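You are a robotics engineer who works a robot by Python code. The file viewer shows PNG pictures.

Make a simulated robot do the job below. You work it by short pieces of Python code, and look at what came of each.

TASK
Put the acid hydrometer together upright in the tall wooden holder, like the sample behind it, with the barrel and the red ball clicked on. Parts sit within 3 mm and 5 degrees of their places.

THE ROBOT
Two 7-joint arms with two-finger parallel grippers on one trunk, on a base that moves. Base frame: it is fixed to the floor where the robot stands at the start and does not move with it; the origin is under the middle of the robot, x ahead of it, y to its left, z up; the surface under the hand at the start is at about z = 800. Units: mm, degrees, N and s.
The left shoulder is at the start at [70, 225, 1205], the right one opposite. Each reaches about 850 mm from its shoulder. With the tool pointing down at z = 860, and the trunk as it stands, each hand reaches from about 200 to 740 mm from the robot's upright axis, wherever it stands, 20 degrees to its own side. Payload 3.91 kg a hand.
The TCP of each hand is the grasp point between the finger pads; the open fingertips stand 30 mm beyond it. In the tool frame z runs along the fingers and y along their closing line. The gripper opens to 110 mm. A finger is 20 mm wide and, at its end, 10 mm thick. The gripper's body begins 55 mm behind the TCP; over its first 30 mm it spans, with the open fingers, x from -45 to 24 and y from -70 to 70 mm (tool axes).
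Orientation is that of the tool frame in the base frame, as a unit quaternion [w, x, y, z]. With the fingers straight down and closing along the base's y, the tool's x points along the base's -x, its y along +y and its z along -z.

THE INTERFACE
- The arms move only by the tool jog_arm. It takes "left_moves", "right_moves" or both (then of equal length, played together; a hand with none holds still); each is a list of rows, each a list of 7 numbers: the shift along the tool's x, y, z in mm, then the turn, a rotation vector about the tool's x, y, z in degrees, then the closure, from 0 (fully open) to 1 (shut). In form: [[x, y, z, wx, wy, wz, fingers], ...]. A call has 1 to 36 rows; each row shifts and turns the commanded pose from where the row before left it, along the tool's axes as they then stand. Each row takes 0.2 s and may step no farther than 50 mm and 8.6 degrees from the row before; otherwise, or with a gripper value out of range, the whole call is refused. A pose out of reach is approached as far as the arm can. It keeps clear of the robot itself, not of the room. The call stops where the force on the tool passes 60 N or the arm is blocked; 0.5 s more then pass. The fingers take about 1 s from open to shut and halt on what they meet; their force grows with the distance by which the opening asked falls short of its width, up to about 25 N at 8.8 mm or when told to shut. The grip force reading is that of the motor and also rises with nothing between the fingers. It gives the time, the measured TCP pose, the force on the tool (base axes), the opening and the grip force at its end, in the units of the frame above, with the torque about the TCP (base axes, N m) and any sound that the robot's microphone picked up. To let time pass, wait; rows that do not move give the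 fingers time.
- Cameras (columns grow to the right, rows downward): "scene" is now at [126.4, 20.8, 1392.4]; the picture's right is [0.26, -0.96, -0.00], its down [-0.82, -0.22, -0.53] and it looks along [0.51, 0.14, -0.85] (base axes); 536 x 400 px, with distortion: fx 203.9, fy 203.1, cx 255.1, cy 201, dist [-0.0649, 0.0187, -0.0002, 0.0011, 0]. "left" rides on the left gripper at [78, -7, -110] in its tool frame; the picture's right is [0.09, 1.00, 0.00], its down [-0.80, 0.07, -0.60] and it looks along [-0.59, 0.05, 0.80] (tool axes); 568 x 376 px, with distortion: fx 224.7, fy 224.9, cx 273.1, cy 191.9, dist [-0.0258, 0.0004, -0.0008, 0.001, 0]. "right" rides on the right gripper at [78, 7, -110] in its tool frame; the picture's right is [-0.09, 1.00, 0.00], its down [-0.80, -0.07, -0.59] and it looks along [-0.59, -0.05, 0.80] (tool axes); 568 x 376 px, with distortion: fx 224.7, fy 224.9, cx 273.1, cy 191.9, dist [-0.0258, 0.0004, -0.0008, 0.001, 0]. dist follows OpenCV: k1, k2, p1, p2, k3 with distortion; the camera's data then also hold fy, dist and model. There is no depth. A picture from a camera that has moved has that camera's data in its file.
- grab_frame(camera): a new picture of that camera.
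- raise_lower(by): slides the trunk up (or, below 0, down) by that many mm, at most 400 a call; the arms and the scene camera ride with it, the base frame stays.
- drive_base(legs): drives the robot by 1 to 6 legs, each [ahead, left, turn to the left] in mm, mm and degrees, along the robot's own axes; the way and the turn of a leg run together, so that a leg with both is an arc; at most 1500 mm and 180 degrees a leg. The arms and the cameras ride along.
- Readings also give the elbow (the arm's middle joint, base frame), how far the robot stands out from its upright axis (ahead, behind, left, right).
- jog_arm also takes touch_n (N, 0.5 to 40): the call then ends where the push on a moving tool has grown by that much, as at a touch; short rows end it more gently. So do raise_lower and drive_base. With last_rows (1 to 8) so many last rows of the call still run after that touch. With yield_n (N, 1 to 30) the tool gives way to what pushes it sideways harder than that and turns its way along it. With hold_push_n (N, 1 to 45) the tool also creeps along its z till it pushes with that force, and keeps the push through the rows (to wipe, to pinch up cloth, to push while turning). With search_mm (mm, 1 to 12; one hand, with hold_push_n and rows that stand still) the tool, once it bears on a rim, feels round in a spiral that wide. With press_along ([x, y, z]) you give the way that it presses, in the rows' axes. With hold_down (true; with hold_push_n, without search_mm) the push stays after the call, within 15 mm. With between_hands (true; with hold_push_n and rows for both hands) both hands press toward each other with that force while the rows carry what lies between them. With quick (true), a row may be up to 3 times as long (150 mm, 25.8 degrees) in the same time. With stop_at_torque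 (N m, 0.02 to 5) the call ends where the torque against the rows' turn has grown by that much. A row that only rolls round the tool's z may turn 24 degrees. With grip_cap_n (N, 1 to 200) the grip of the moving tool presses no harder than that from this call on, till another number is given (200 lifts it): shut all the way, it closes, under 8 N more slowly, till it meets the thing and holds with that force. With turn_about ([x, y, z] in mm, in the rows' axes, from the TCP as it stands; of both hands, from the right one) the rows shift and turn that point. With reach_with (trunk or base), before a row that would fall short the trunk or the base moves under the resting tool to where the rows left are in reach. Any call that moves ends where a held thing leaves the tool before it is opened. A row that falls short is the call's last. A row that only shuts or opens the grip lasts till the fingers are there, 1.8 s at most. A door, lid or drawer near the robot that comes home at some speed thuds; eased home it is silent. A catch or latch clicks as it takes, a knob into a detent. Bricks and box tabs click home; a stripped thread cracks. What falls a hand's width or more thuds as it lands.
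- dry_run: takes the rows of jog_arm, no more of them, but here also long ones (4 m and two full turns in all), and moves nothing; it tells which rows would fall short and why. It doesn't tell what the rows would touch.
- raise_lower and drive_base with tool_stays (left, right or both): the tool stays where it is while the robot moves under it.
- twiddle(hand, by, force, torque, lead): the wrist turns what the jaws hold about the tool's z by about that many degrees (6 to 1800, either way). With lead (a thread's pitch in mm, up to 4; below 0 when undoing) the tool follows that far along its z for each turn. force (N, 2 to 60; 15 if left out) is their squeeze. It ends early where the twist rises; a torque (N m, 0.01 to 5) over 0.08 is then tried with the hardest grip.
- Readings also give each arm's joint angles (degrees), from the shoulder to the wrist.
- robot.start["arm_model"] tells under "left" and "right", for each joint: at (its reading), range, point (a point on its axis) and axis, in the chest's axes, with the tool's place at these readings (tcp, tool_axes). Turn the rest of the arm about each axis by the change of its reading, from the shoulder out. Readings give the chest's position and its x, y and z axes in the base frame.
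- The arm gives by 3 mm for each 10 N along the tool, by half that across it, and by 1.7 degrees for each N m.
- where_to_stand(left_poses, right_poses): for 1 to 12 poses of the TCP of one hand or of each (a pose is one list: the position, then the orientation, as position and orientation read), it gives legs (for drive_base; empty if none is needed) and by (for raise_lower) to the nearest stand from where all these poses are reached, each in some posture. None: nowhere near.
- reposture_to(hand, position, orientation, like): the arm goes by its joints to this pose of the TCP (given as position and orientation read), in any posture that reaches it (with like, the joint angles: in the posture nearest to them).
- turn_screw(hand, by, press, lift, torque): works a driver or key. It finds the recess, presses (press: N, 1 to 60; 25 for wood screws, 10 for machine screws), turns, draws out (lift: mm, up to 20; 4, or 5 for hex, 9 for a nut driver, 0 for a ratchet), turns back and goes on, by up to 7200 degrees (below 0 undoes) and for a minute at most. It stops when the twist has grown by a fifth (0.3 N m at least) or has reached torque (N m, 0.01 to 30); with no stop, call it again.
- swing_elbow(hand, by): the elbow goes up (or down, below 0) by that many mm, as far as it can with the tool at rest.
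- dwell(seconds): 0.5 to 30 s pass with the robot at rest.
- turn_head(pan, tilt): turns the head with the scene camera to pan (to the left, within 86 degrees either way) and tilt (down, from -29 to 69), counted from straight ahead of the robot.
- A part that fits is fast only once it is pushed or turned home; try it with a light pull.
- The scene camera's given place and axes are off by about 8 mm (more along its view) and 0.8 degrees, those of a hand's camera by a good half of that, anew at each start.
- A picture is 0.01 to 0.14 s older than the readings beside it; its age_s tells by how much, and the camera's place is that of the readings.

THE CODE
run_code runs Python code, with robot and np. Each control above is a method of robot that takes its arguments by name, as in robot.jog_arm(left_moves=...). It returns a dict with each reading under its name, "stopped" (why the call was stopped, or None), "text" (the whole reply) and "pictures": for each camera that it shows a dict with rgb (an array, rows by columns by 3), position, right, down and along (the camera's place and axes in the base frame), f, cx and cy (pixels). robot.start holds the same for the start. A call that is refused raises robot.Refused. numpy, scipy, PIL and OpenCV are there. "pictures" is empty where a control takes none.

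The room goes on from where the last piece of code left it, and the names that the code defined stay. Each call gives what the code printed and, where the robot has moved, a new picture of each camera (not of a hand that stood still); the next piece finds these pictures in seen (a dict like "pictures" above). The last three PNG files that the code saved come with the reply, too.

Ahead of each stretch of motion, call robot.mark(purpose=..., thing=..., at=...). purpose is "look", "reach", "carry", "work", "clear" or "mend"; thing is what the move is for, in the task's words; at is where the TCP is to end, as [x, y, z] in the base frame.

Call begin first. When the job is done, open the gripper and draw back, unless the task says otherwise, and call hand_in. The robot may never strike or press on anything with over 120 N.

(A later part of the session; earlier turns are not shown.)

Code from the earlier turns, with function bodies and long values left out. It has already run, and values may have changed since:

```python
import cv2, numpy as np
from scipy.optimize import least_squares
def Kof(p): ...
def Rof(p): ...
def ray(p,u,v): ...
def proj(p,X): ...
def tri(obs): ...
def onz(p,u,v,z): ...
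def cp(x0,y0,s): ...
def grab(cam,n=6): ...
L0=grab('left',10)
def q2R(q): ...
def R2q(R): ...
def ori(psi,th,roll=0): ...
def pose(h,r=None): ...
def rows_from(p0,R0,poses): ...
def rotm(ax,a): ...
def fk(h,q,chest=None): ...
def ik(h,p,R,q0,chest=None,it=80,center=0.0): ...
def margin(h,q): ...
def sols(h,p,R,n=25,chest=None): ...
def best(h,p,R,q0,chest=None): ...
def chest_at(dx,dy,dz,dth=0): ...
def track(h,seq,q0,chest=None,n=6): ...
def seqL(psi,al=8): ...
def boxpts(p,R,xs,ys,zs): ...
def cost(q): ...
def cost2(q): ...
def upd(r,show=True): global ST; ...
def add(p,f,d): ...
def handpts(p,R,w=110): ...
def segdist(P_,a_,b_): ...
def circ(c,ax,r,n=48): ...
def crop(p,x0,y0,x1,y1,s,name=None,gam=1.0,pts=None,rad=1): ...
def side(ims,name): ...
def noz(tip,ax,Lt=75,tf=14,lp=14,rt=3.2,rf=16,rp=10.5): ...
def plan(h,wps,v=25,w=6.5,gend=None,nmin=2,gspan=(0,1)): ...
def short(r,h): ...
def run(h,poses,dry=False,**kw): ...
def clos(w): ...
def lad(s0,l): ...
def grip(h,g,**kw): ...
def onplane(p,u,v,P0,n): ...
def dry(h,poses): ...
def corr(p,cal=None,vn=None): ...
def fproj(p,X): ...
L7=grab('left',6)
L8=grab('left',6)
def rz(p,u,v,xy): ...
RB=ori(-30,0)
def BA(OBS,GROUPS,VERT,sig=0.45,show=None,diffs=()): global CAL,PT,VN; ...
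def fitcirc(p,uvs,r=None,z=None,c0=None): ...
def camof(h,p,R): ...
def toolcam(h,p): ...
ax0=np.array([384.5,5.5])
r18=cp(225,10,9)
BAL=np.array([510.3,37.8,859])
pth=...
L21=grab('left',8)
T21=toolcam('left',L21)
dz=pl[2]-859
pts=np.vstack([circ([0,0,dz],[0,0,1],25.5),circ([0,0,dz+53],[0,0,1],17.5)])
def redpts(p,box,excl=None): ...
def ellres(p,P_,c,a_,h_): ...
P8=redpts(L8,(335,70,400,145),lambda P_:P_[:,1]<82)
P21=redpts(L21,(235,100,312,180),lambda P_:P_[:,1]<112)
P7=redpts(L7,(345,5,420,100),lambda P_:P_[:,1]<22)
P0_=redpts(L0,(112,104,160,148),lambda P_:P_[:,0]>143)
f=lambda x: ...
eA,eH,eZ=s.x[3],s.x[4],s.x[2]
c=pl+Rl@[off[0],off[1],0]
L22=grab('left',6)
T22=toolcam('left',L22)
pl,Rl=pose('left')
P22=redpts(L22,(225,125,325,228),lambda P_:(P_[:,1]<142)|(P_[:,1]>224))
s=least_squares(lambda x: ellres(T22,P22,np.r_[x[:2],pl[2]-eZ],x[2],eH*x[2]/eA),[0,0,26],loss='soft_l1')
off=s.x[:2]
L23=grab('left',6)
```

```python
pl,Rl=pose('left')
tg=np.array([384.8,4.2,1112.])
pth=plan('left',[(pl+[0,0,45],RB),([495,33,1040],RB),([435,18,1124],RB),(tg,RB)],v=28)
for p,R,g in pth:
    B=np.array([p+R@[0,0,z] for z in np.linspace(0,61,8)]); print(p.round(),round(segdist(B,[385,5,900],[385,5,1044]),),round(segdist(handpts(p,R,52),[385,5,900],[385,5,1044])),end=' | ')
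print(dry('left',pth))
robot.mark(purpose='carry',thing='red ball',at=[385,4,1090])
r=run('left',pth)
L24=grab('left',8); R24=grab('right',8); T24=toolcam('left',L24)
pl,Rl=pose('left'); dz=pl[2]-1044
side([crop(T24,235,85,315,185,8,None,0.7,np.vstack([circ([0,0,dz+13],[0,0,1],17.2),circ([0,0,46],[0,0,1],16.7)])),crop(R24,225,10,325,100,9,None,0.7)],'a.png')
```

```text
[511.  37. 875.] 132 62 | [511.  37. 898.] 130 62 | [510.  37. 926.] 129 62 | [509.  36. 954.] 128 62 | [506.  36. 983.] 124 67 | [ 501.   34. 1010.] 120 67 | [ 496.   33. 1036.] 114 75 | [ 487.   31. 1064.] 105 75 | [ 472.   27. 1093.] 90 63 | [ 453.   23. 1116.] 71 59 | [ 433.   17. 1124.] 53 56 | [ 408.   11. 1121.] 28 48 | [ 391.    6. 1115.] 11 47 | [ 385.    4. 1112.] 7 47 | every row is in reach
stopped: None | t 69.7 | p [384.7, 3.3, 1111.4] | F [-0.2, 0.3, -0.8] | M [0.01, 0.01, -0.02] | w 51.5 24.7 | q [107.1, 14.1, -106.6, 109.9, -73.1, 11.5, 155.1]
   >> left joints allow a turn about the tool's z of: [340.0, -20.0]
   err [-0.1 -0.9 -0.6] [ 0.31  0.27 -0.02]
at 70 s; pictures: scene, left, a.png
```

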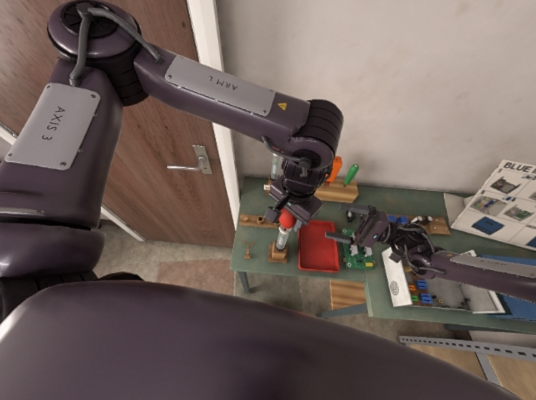

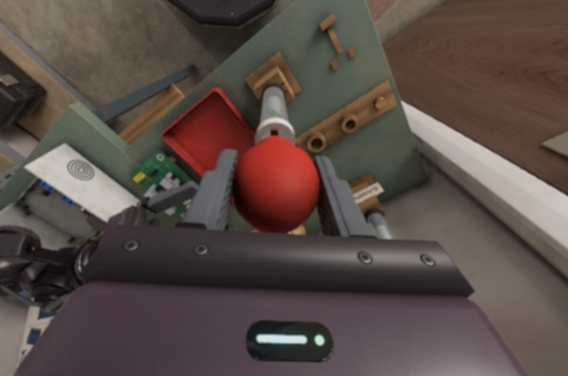

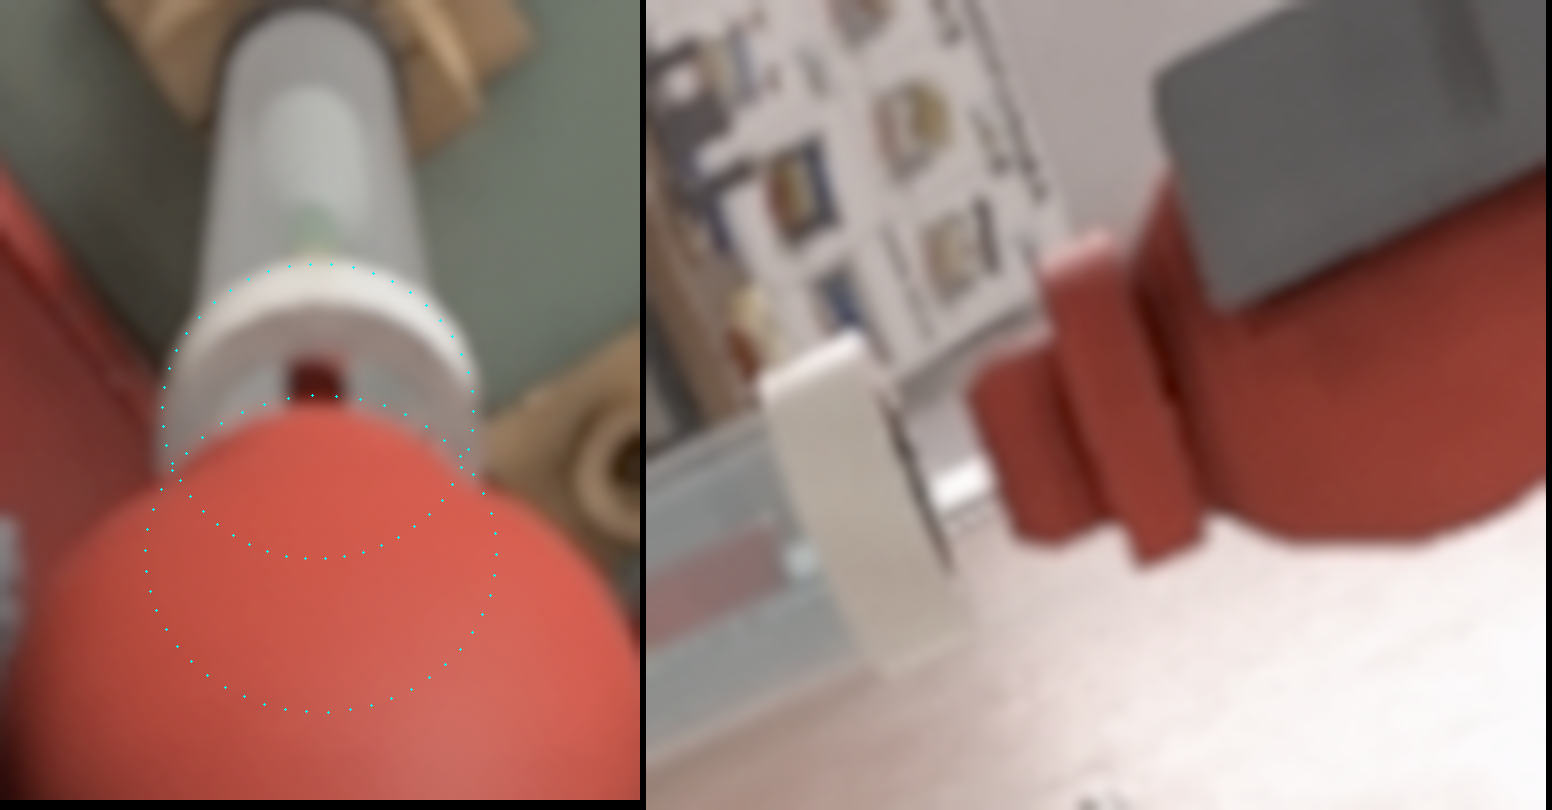

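```python
C=corr(R24); l24=cp(235,85,8)
print('ring',[rz(C,*r18(u-646,v),ax0) for u,v in[(759,380),(858,330),(875,678),(972,635)]])
print('neck',[rz(C,*r18(u-646,v),ax0) for u,v in[(1040,260),(1105,230),(1140,572),(1207,541)]])
print('plug',[rz(C,*r18(u-646,v),ax0) for u,v in[(995,358),(1048,335),(1055,548),(1115,525),(965,385),(1018,535)]])
print('ring',fitcirc(T24,[l24(*q) for q in[(155,455),(484,455),(318,302),(200,350),(440,352)]],z=dz,c0=[0,0,17]))
print('neck',fitcirc(T24,[l24(*q) for q in[(318,404),(250,418),(385,418),(200,448),(440,452)]],z=46,c0=[0,0,17]))
P24=redpts(L24,(225,125,325,228),lambda P_:(P_[:,1]<148)|(P_[:,1]>224))
s=least_squares(lambda x: ellres(T24,P24,np.r_[x[:2],7.5],x[2],eH*x[2]/eA),[0,0,26],loss='soft_l1'); print(s.x,np.std(s.fun))
```

```text
ring [(17.9, 1032.2), (18.0, 1044.9), (-16.0, 1031.1), (-16.1, 1044.2)]
neck [(16.3, 1066.8), (16.1, 1074.6), (-17.4, 1065.7), (-17.3, 1074.3)]
plug [(9.5, 1058.3), (9.3, 1064.8), (-11.2, 1057.2), (-11.6, 1064.8), (8.3, 1054.0), (-8.2, 1053.6)]
ring (array([ 0.43,  0.01, 17.21]), np.float64(0.07130045883343783))
neck (array([-0.26, -0.31, 16.02]), np.float64(0.06755758669302026))
[ 0.58  0.47 27.14] 2.0686931465079086
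at 70 s; pictures: none, as the robot has not moved
```

```python
pl,Rl=pose('left')
c=pl+[-1.5,1.15,0]
pth=[(c+[0,0,-z],Rl,1.0) for z in (2.5,6,9,11.5,14,16,18,20,22,23.5)]
robot.mark(purpose='work',thing='red ball',at=[384,4,1089])
r=run('left',pth,touch_n=7)
R25=grab('right',8); L25=grab('left',6)
side([crop(R25,225,10,325,100,9,None,0.7),crop(R25,115,85,195,155,9,None,0.6)],'a.png')
```

```text
stopped: stopped in row 10 (left hand): the force on the tool changed by as much as was asked; the commanded pose now lies on the row's line, as far along as the tool got | t 72.3 | p [384.5, 4.8, 1091.7] | F [0.6, -0.3, 1.6] | M [0.02, -0.02, 0.01] | w 51.5 24.7 | q [105.5, 13.5, -108.9, 109.5, -71.1, 9.3, 155.0]
   >> left joints allow a turn about the tool's z of: [330.0, -20.0] / stopped in row 10 (left hand): the force on the tool changed by as much as was asked; the commanded pose now lies on the row's line, as far along as the tool got
   err [1.3  0.35 3.8 ] [ 0.11 -0.03 -0.  ]
at 72 s; pictures: scene, left, a.png
```

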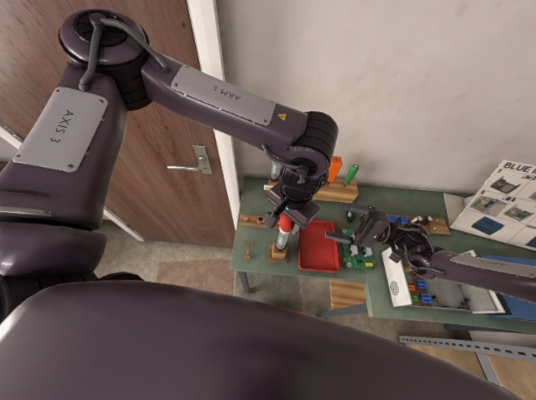

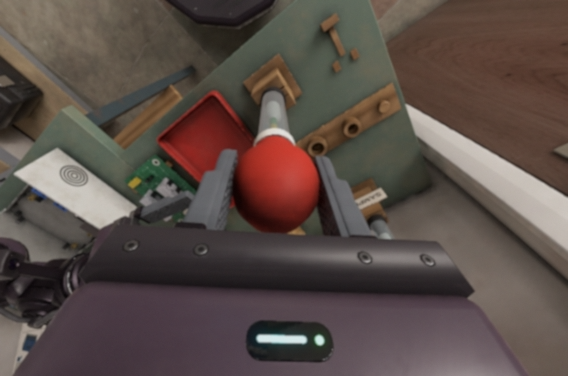

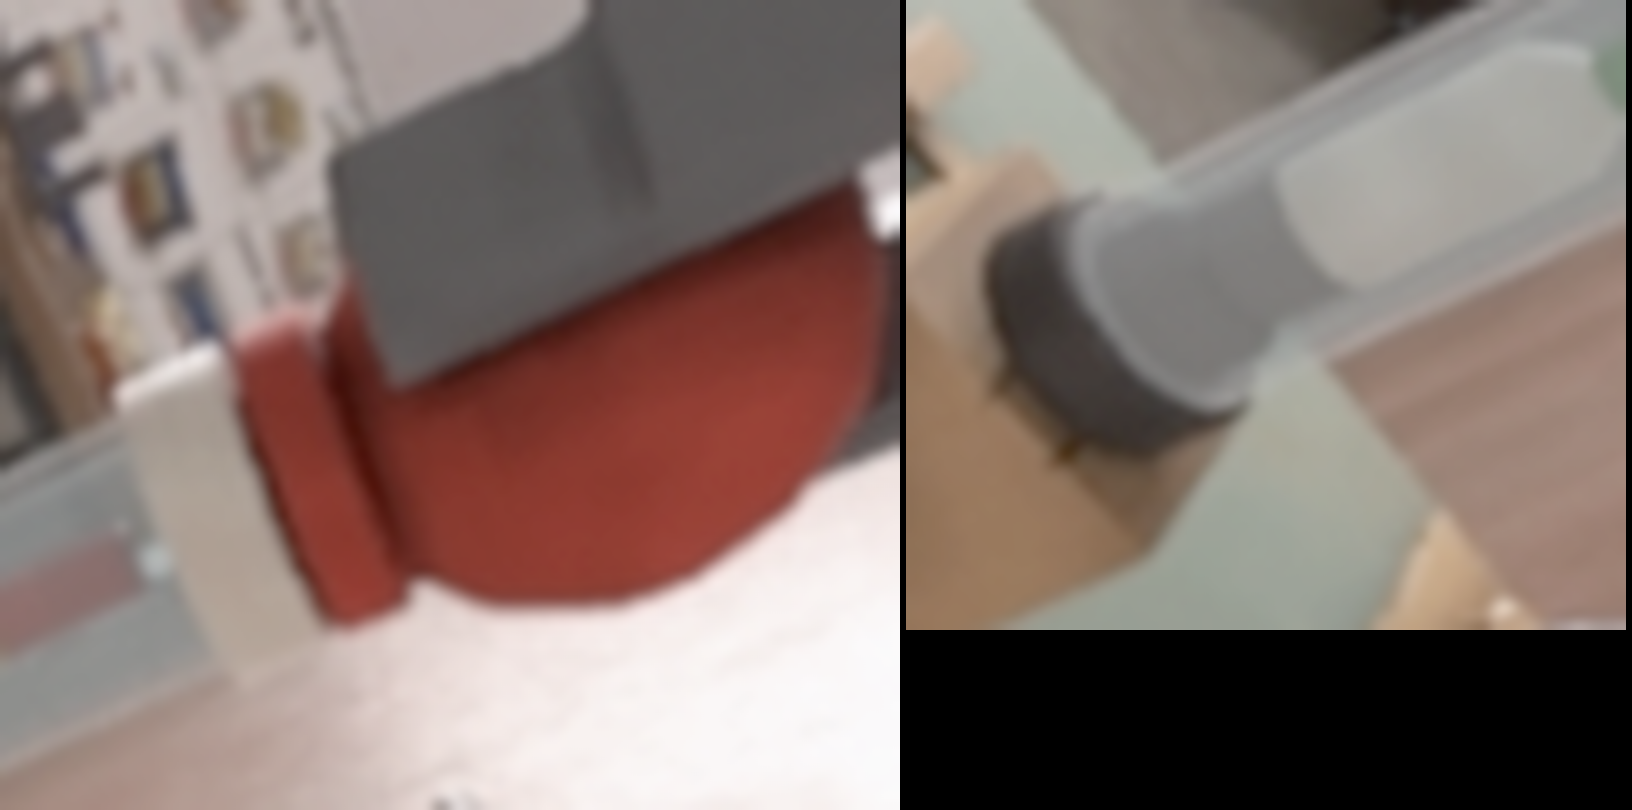

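```python
pl,Rl=pose('left')
r=run('left',[(pl+[0,0,-z],Rl,1.0) for z in (1.5,3,4.2,5.4,6.4,7.4,8.2)],touch_n=20)
R26=grab('right',8)
side([crop(R26,225,10,325,100,9,None,0.7),crop(R26,115,85,195,155,9,None,0.6)],'a.png')
```

```text
stopped: None | t 73.9 | p [385.1, 4.5, 1090.9] | F [-0.1, 1.3, 16.5] | M [0.17, 0.0, 0.03] | w 51.5 25.6 | q [105.2, 13.1, -109.0, 109.0, -71.3, 9.1, 154.8]
   >> left joints allow a turn about the tool's z of: [320.0, -20.0] / heard: snap
   err [ 0.6 -0.3  7.4] [ 0.27 -0.31 -0.  ]
at 74 s; pictures: scene, a.png
```

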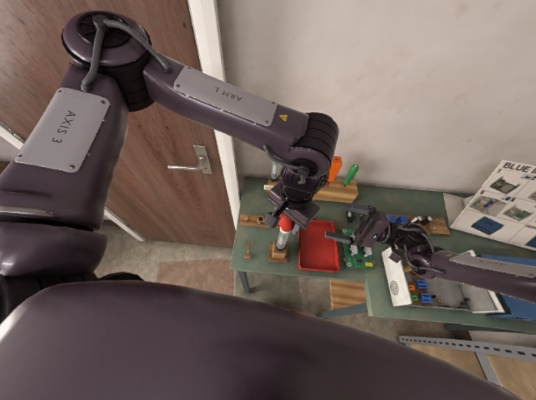

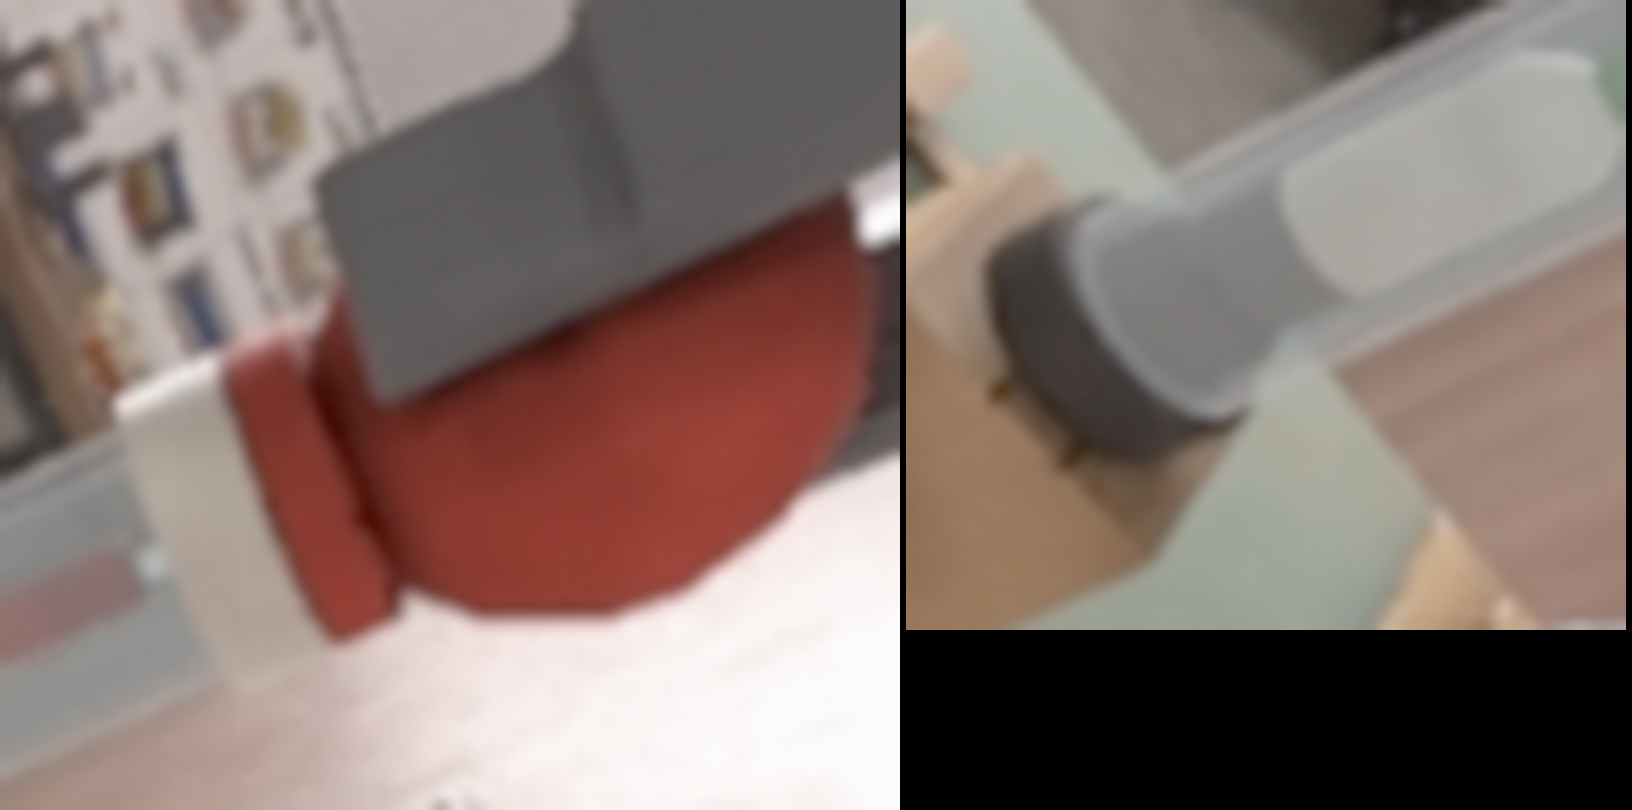

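```python
pl,Rl=pose('left'); pSeatB=pl.copy()
robot.mark(purpose='work',thing='red ball',at=(pl+[0,0,4]).round().tolist())
r=run('left',[(pl+[0,0,z],Rl,1.0) for z in (3,6,8.5,10.5,11.2)])
R27=grab('right',8)
side([crop(R27,225,10,325,100,9,None,0.7),crop(R27,115,85,195,155,9,None,0.6)],'a.png')
```

```text
stopped: None | t 75.0 | p [384.0, 4.5, 1095.3] | F [-0.4, 0.6, -2.0] | M [0.1, -0.13, 0.03] | w 51.5 24.5 | q [105.6, 13.3, -108.4, 109.7, -71.7, 9.3, 155.4]
   >> left joints allow a turn about the tool's z of: [330.0, -20.0]
   err [-1.1  0.  -6.8] [-0.03 -0.11 -0.  ]
at 75 s; pictures: scene, left, a.png
```

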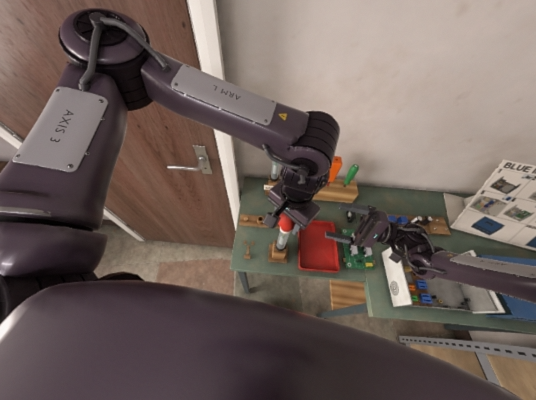

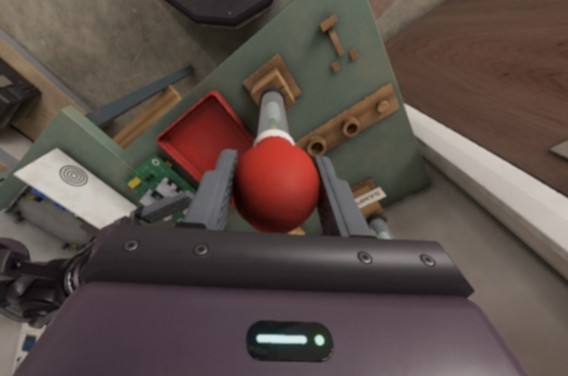

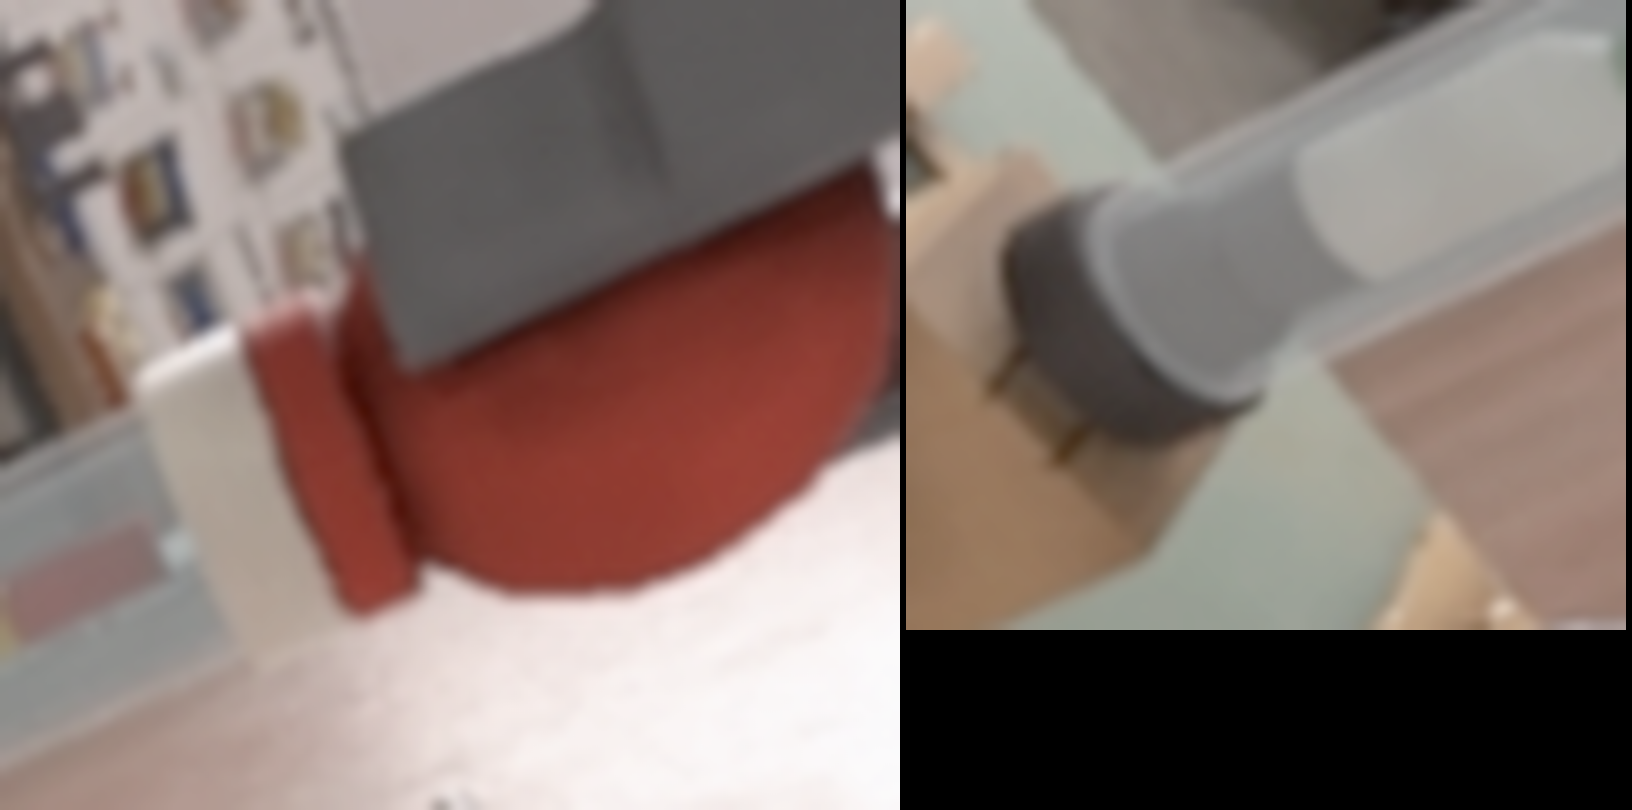

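```python
pl,Rl=pose('left')
robot.mark(purpose='carry',thing='acid hydrometer',at=pSeatB.round().tolist())
r=run('left',[(pl+[0,0,-z],Rl,1.0) for z in (2,3.5,4.7,5.7)],touch_n=4)
pl,Rl=pose('left')
tg=np.array([385,110,1200.])
robot.mark(purpose='clear',thing='red ball',at=tg.tolist())
grip('left',clos(84))
pl,Rl=pose('left')
pth=plan('left',[(pl+[0,0,75],Rl),(tg,RB)],v=24,gend=0.0,gspan=(0,.5))
print(dry('left',pth))
r=run('left',pth)
R28=grab('right',10); S28=grab('scene',10); L28=grab('left',8)
crop(R28,90,0,350,180,5,'a.png',0.7)
side([crop(S28,225,120,325,280,6,None,0.8),crop(L28,60,20,300,230,4,None,0.7)],'b.png')
```

```text
stopped: stopped in row 4 (left hand): the force on the tool changed by as much as was asked; the commanded pose now lies on the row's line, as far along as the tool got | t 76.4 | p [385.1, 4.7, 1090.8] | F [-0.5, -0.5, -1.0] | M [0.08, -0.02, 0.01] | w 51.5 24.3 | q [105.2, 13.4, -108.7, 109.3, -71.5, 9.0, 154.9]
   >> left joints allow a turn about the tool's z of: [330.0, -20.0] / stopped in row 4 (left hand): the force on the tool changed by as much as was asked; the commanded pose now lies on the row's line, as far along as the tool got
   err [1.1 0.2 1.2] [-0.13  0.39  0.  ]
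stopped: None | t 77.2 | p [384.9, 4.6, 1090.9] | F [0.4, 0.4, 0.6] | M [0.02, -0.02, 0.04] | w 83.4 0.0 | q [105.1, 13.8, -108.7, 109.7, -71.1, 8.7, 154.9]
   >> left joints allow a turn about the tool's z of: [330.0, -20.0]
every row is in reach
stopped: None | t 79.7 | p [383.6, 109.7, 1200.1] | F [0.0, 0.4, 1.1] | M [-0.02, 0.0, 0.04] | w 109.7 0.0 | q [130.9, 33.2, -115.6, 123.9, -69.9, 27.0, 148.2]
   >> left joints allow a turn about the tool's z of: [330.0, -20.0]
   err [-1.4 -0.3  0.1] [0.39 0.13 0.45]
at 80 s; pictures: scene, left, a.png, b.png
```

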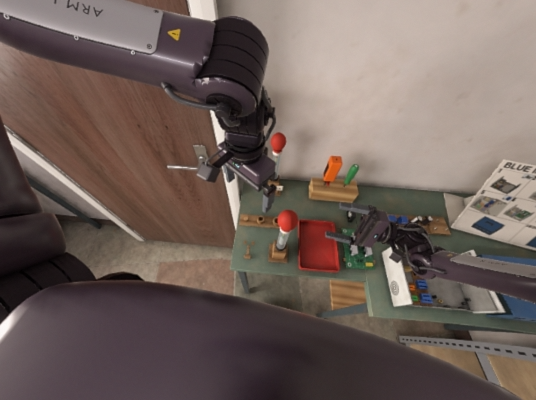

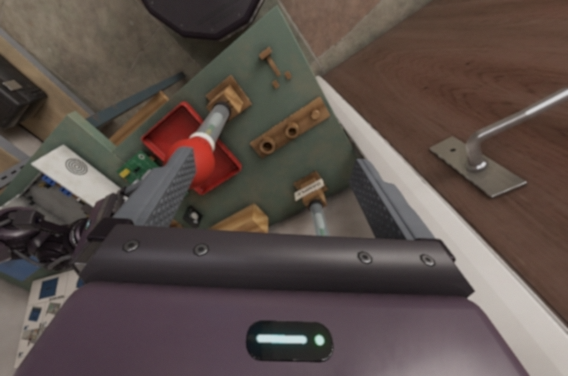

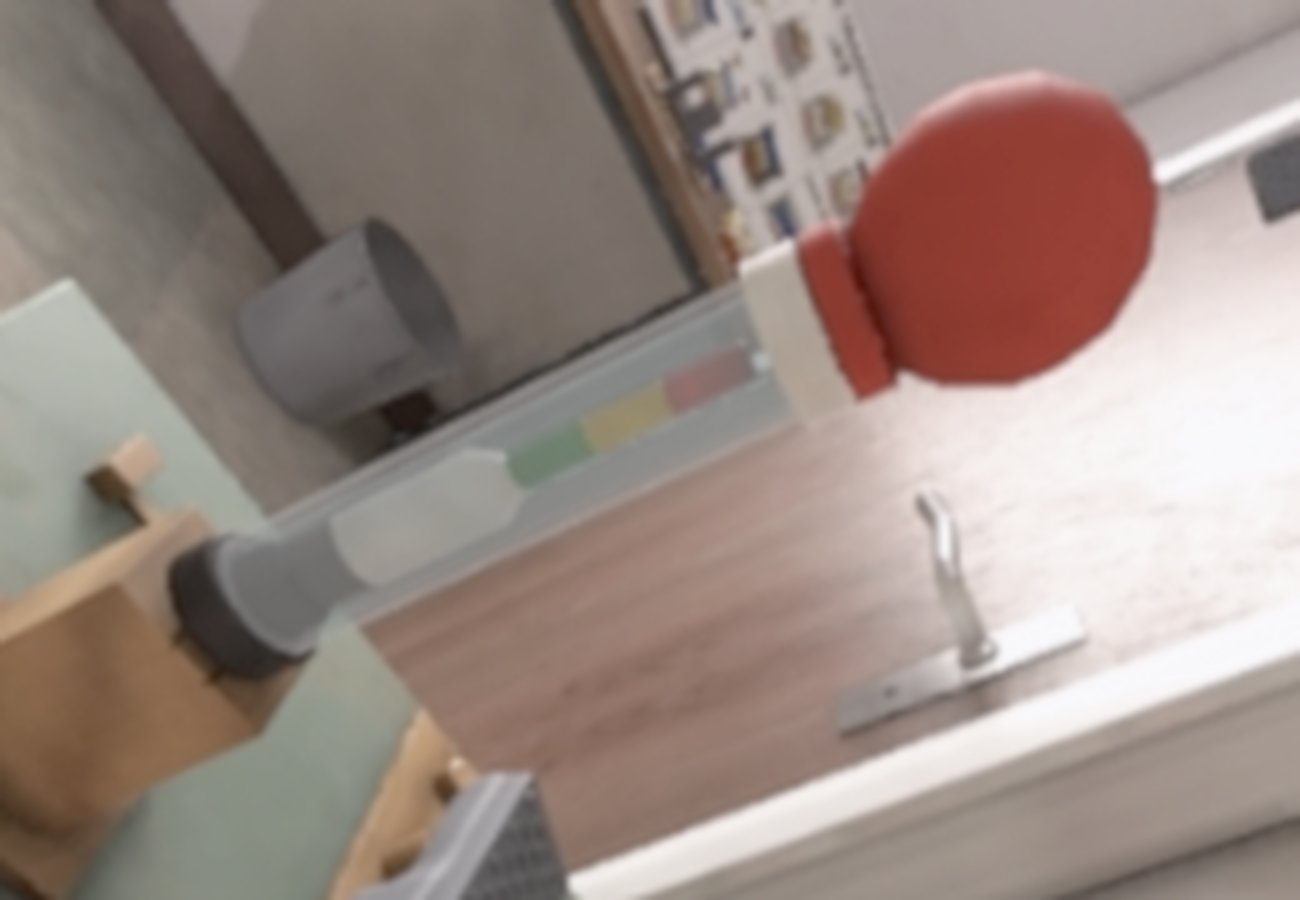

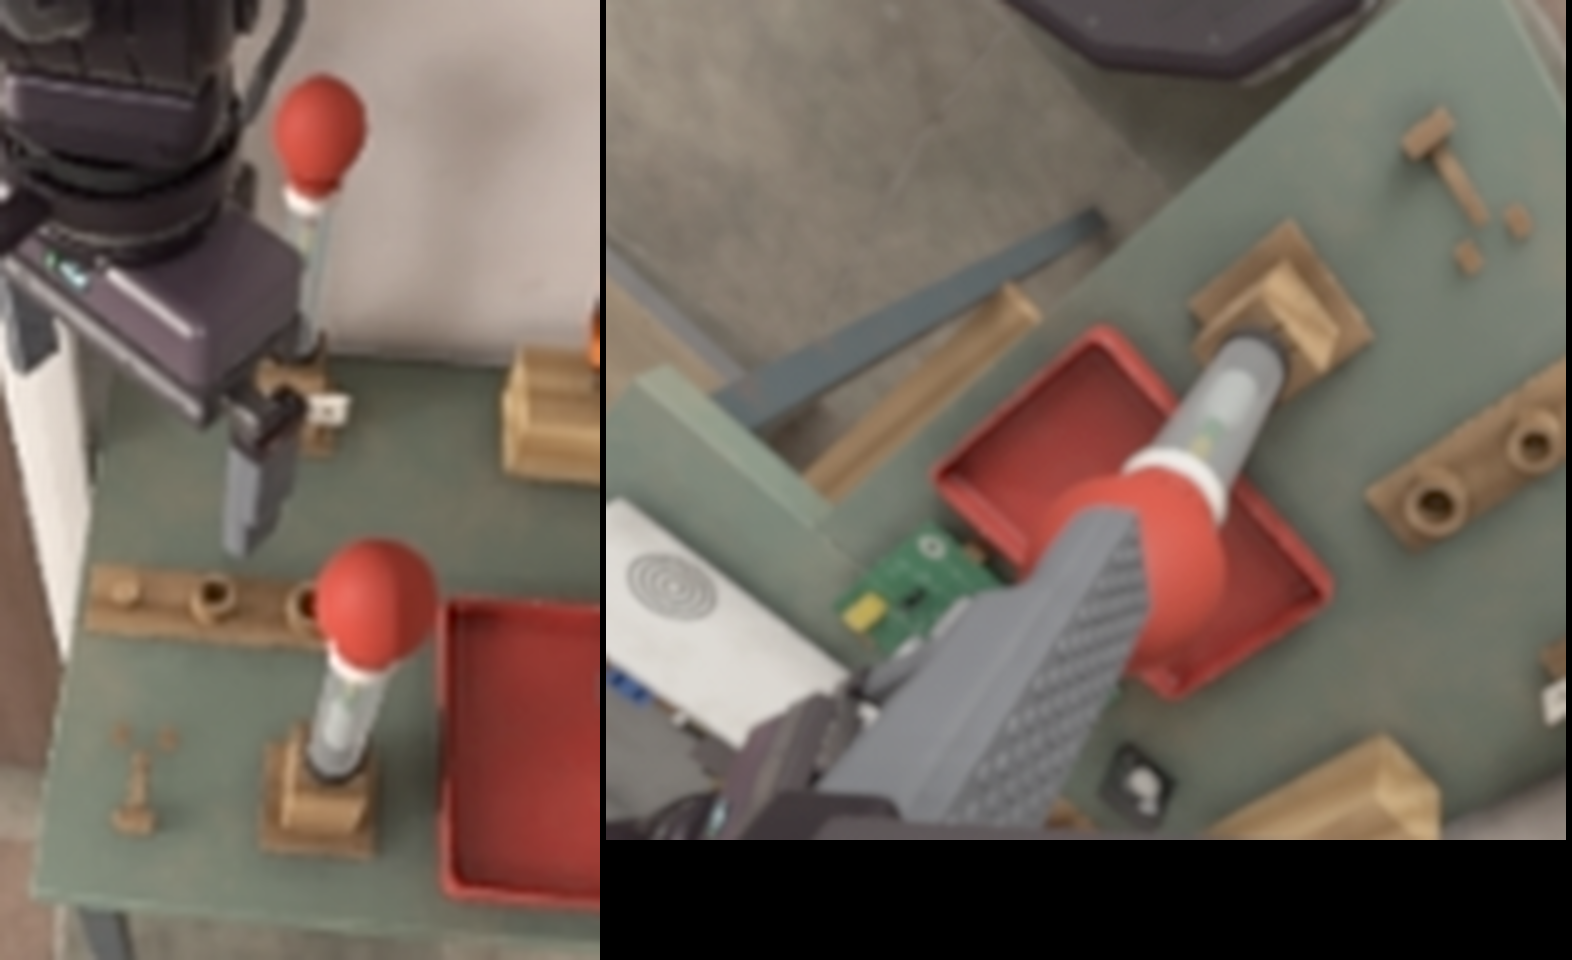

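```python
C=corr(R28); f=cp(90,0,5)
for nm,pp in [('flange',[(180,555),(272,676)]),('float white bottom',[(333,516),(378,586)]),('float top',[(741,347),(753,378)]),('ring bottom',[(739,264),(803,422)]),('ring top',[(795,238),(858,398)]),('neck top',[(832,222),(895,383)])]:
    v=np.array([rz(C,*f(*q),ax0) for q in pp]); print(nm,'offset',v[:,0].mean().round(1),'z',v[:,1].mean().round(1))
Pb=redpts(R28,(262,8,330,85),lambda P_:P_[:,0]<272)
Ps=redpts(S28,(276,205,302,235),lambda P_:P_[:,1]>229)
s=least_squares(lambda x: np.concatenate([ellres(C,Pb,x[:3],x[3],x[4]),ellres(corr(S28),Ps,x[:3],x[3]+x[5],x[4]+x[5])]),[385,5,1083,26,32,0],loss='soft_l1'); print('ball',s.x)
sc=cp(225,120,6); print('flange in scene',onz(corr(S28),*sc(336,752),890),'sample ball',PT['sball'],PT['sflange'])
```

```text
flange offset -1.3 z 881.4
float white bottom offset -0.8 z 920.6
float top offset -0.8 z 1025.2
ring bottom offset 0.1 z 1031.8
ring top offset -0.1 z 1044.8
neck top offset -0.5 z 1053.2
ball [ 385.19    1.98 1082.11   24.11   32.43    4.08]
flange in scene [384.35   3.08 890.  ] sample ball [ 673.44   89.33 1083.06] [673.29  89.27 893.33]
at 80 s; pictures: none, as the robot has not moved
```

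Request:
hand_in()

```text
Handed in.
```

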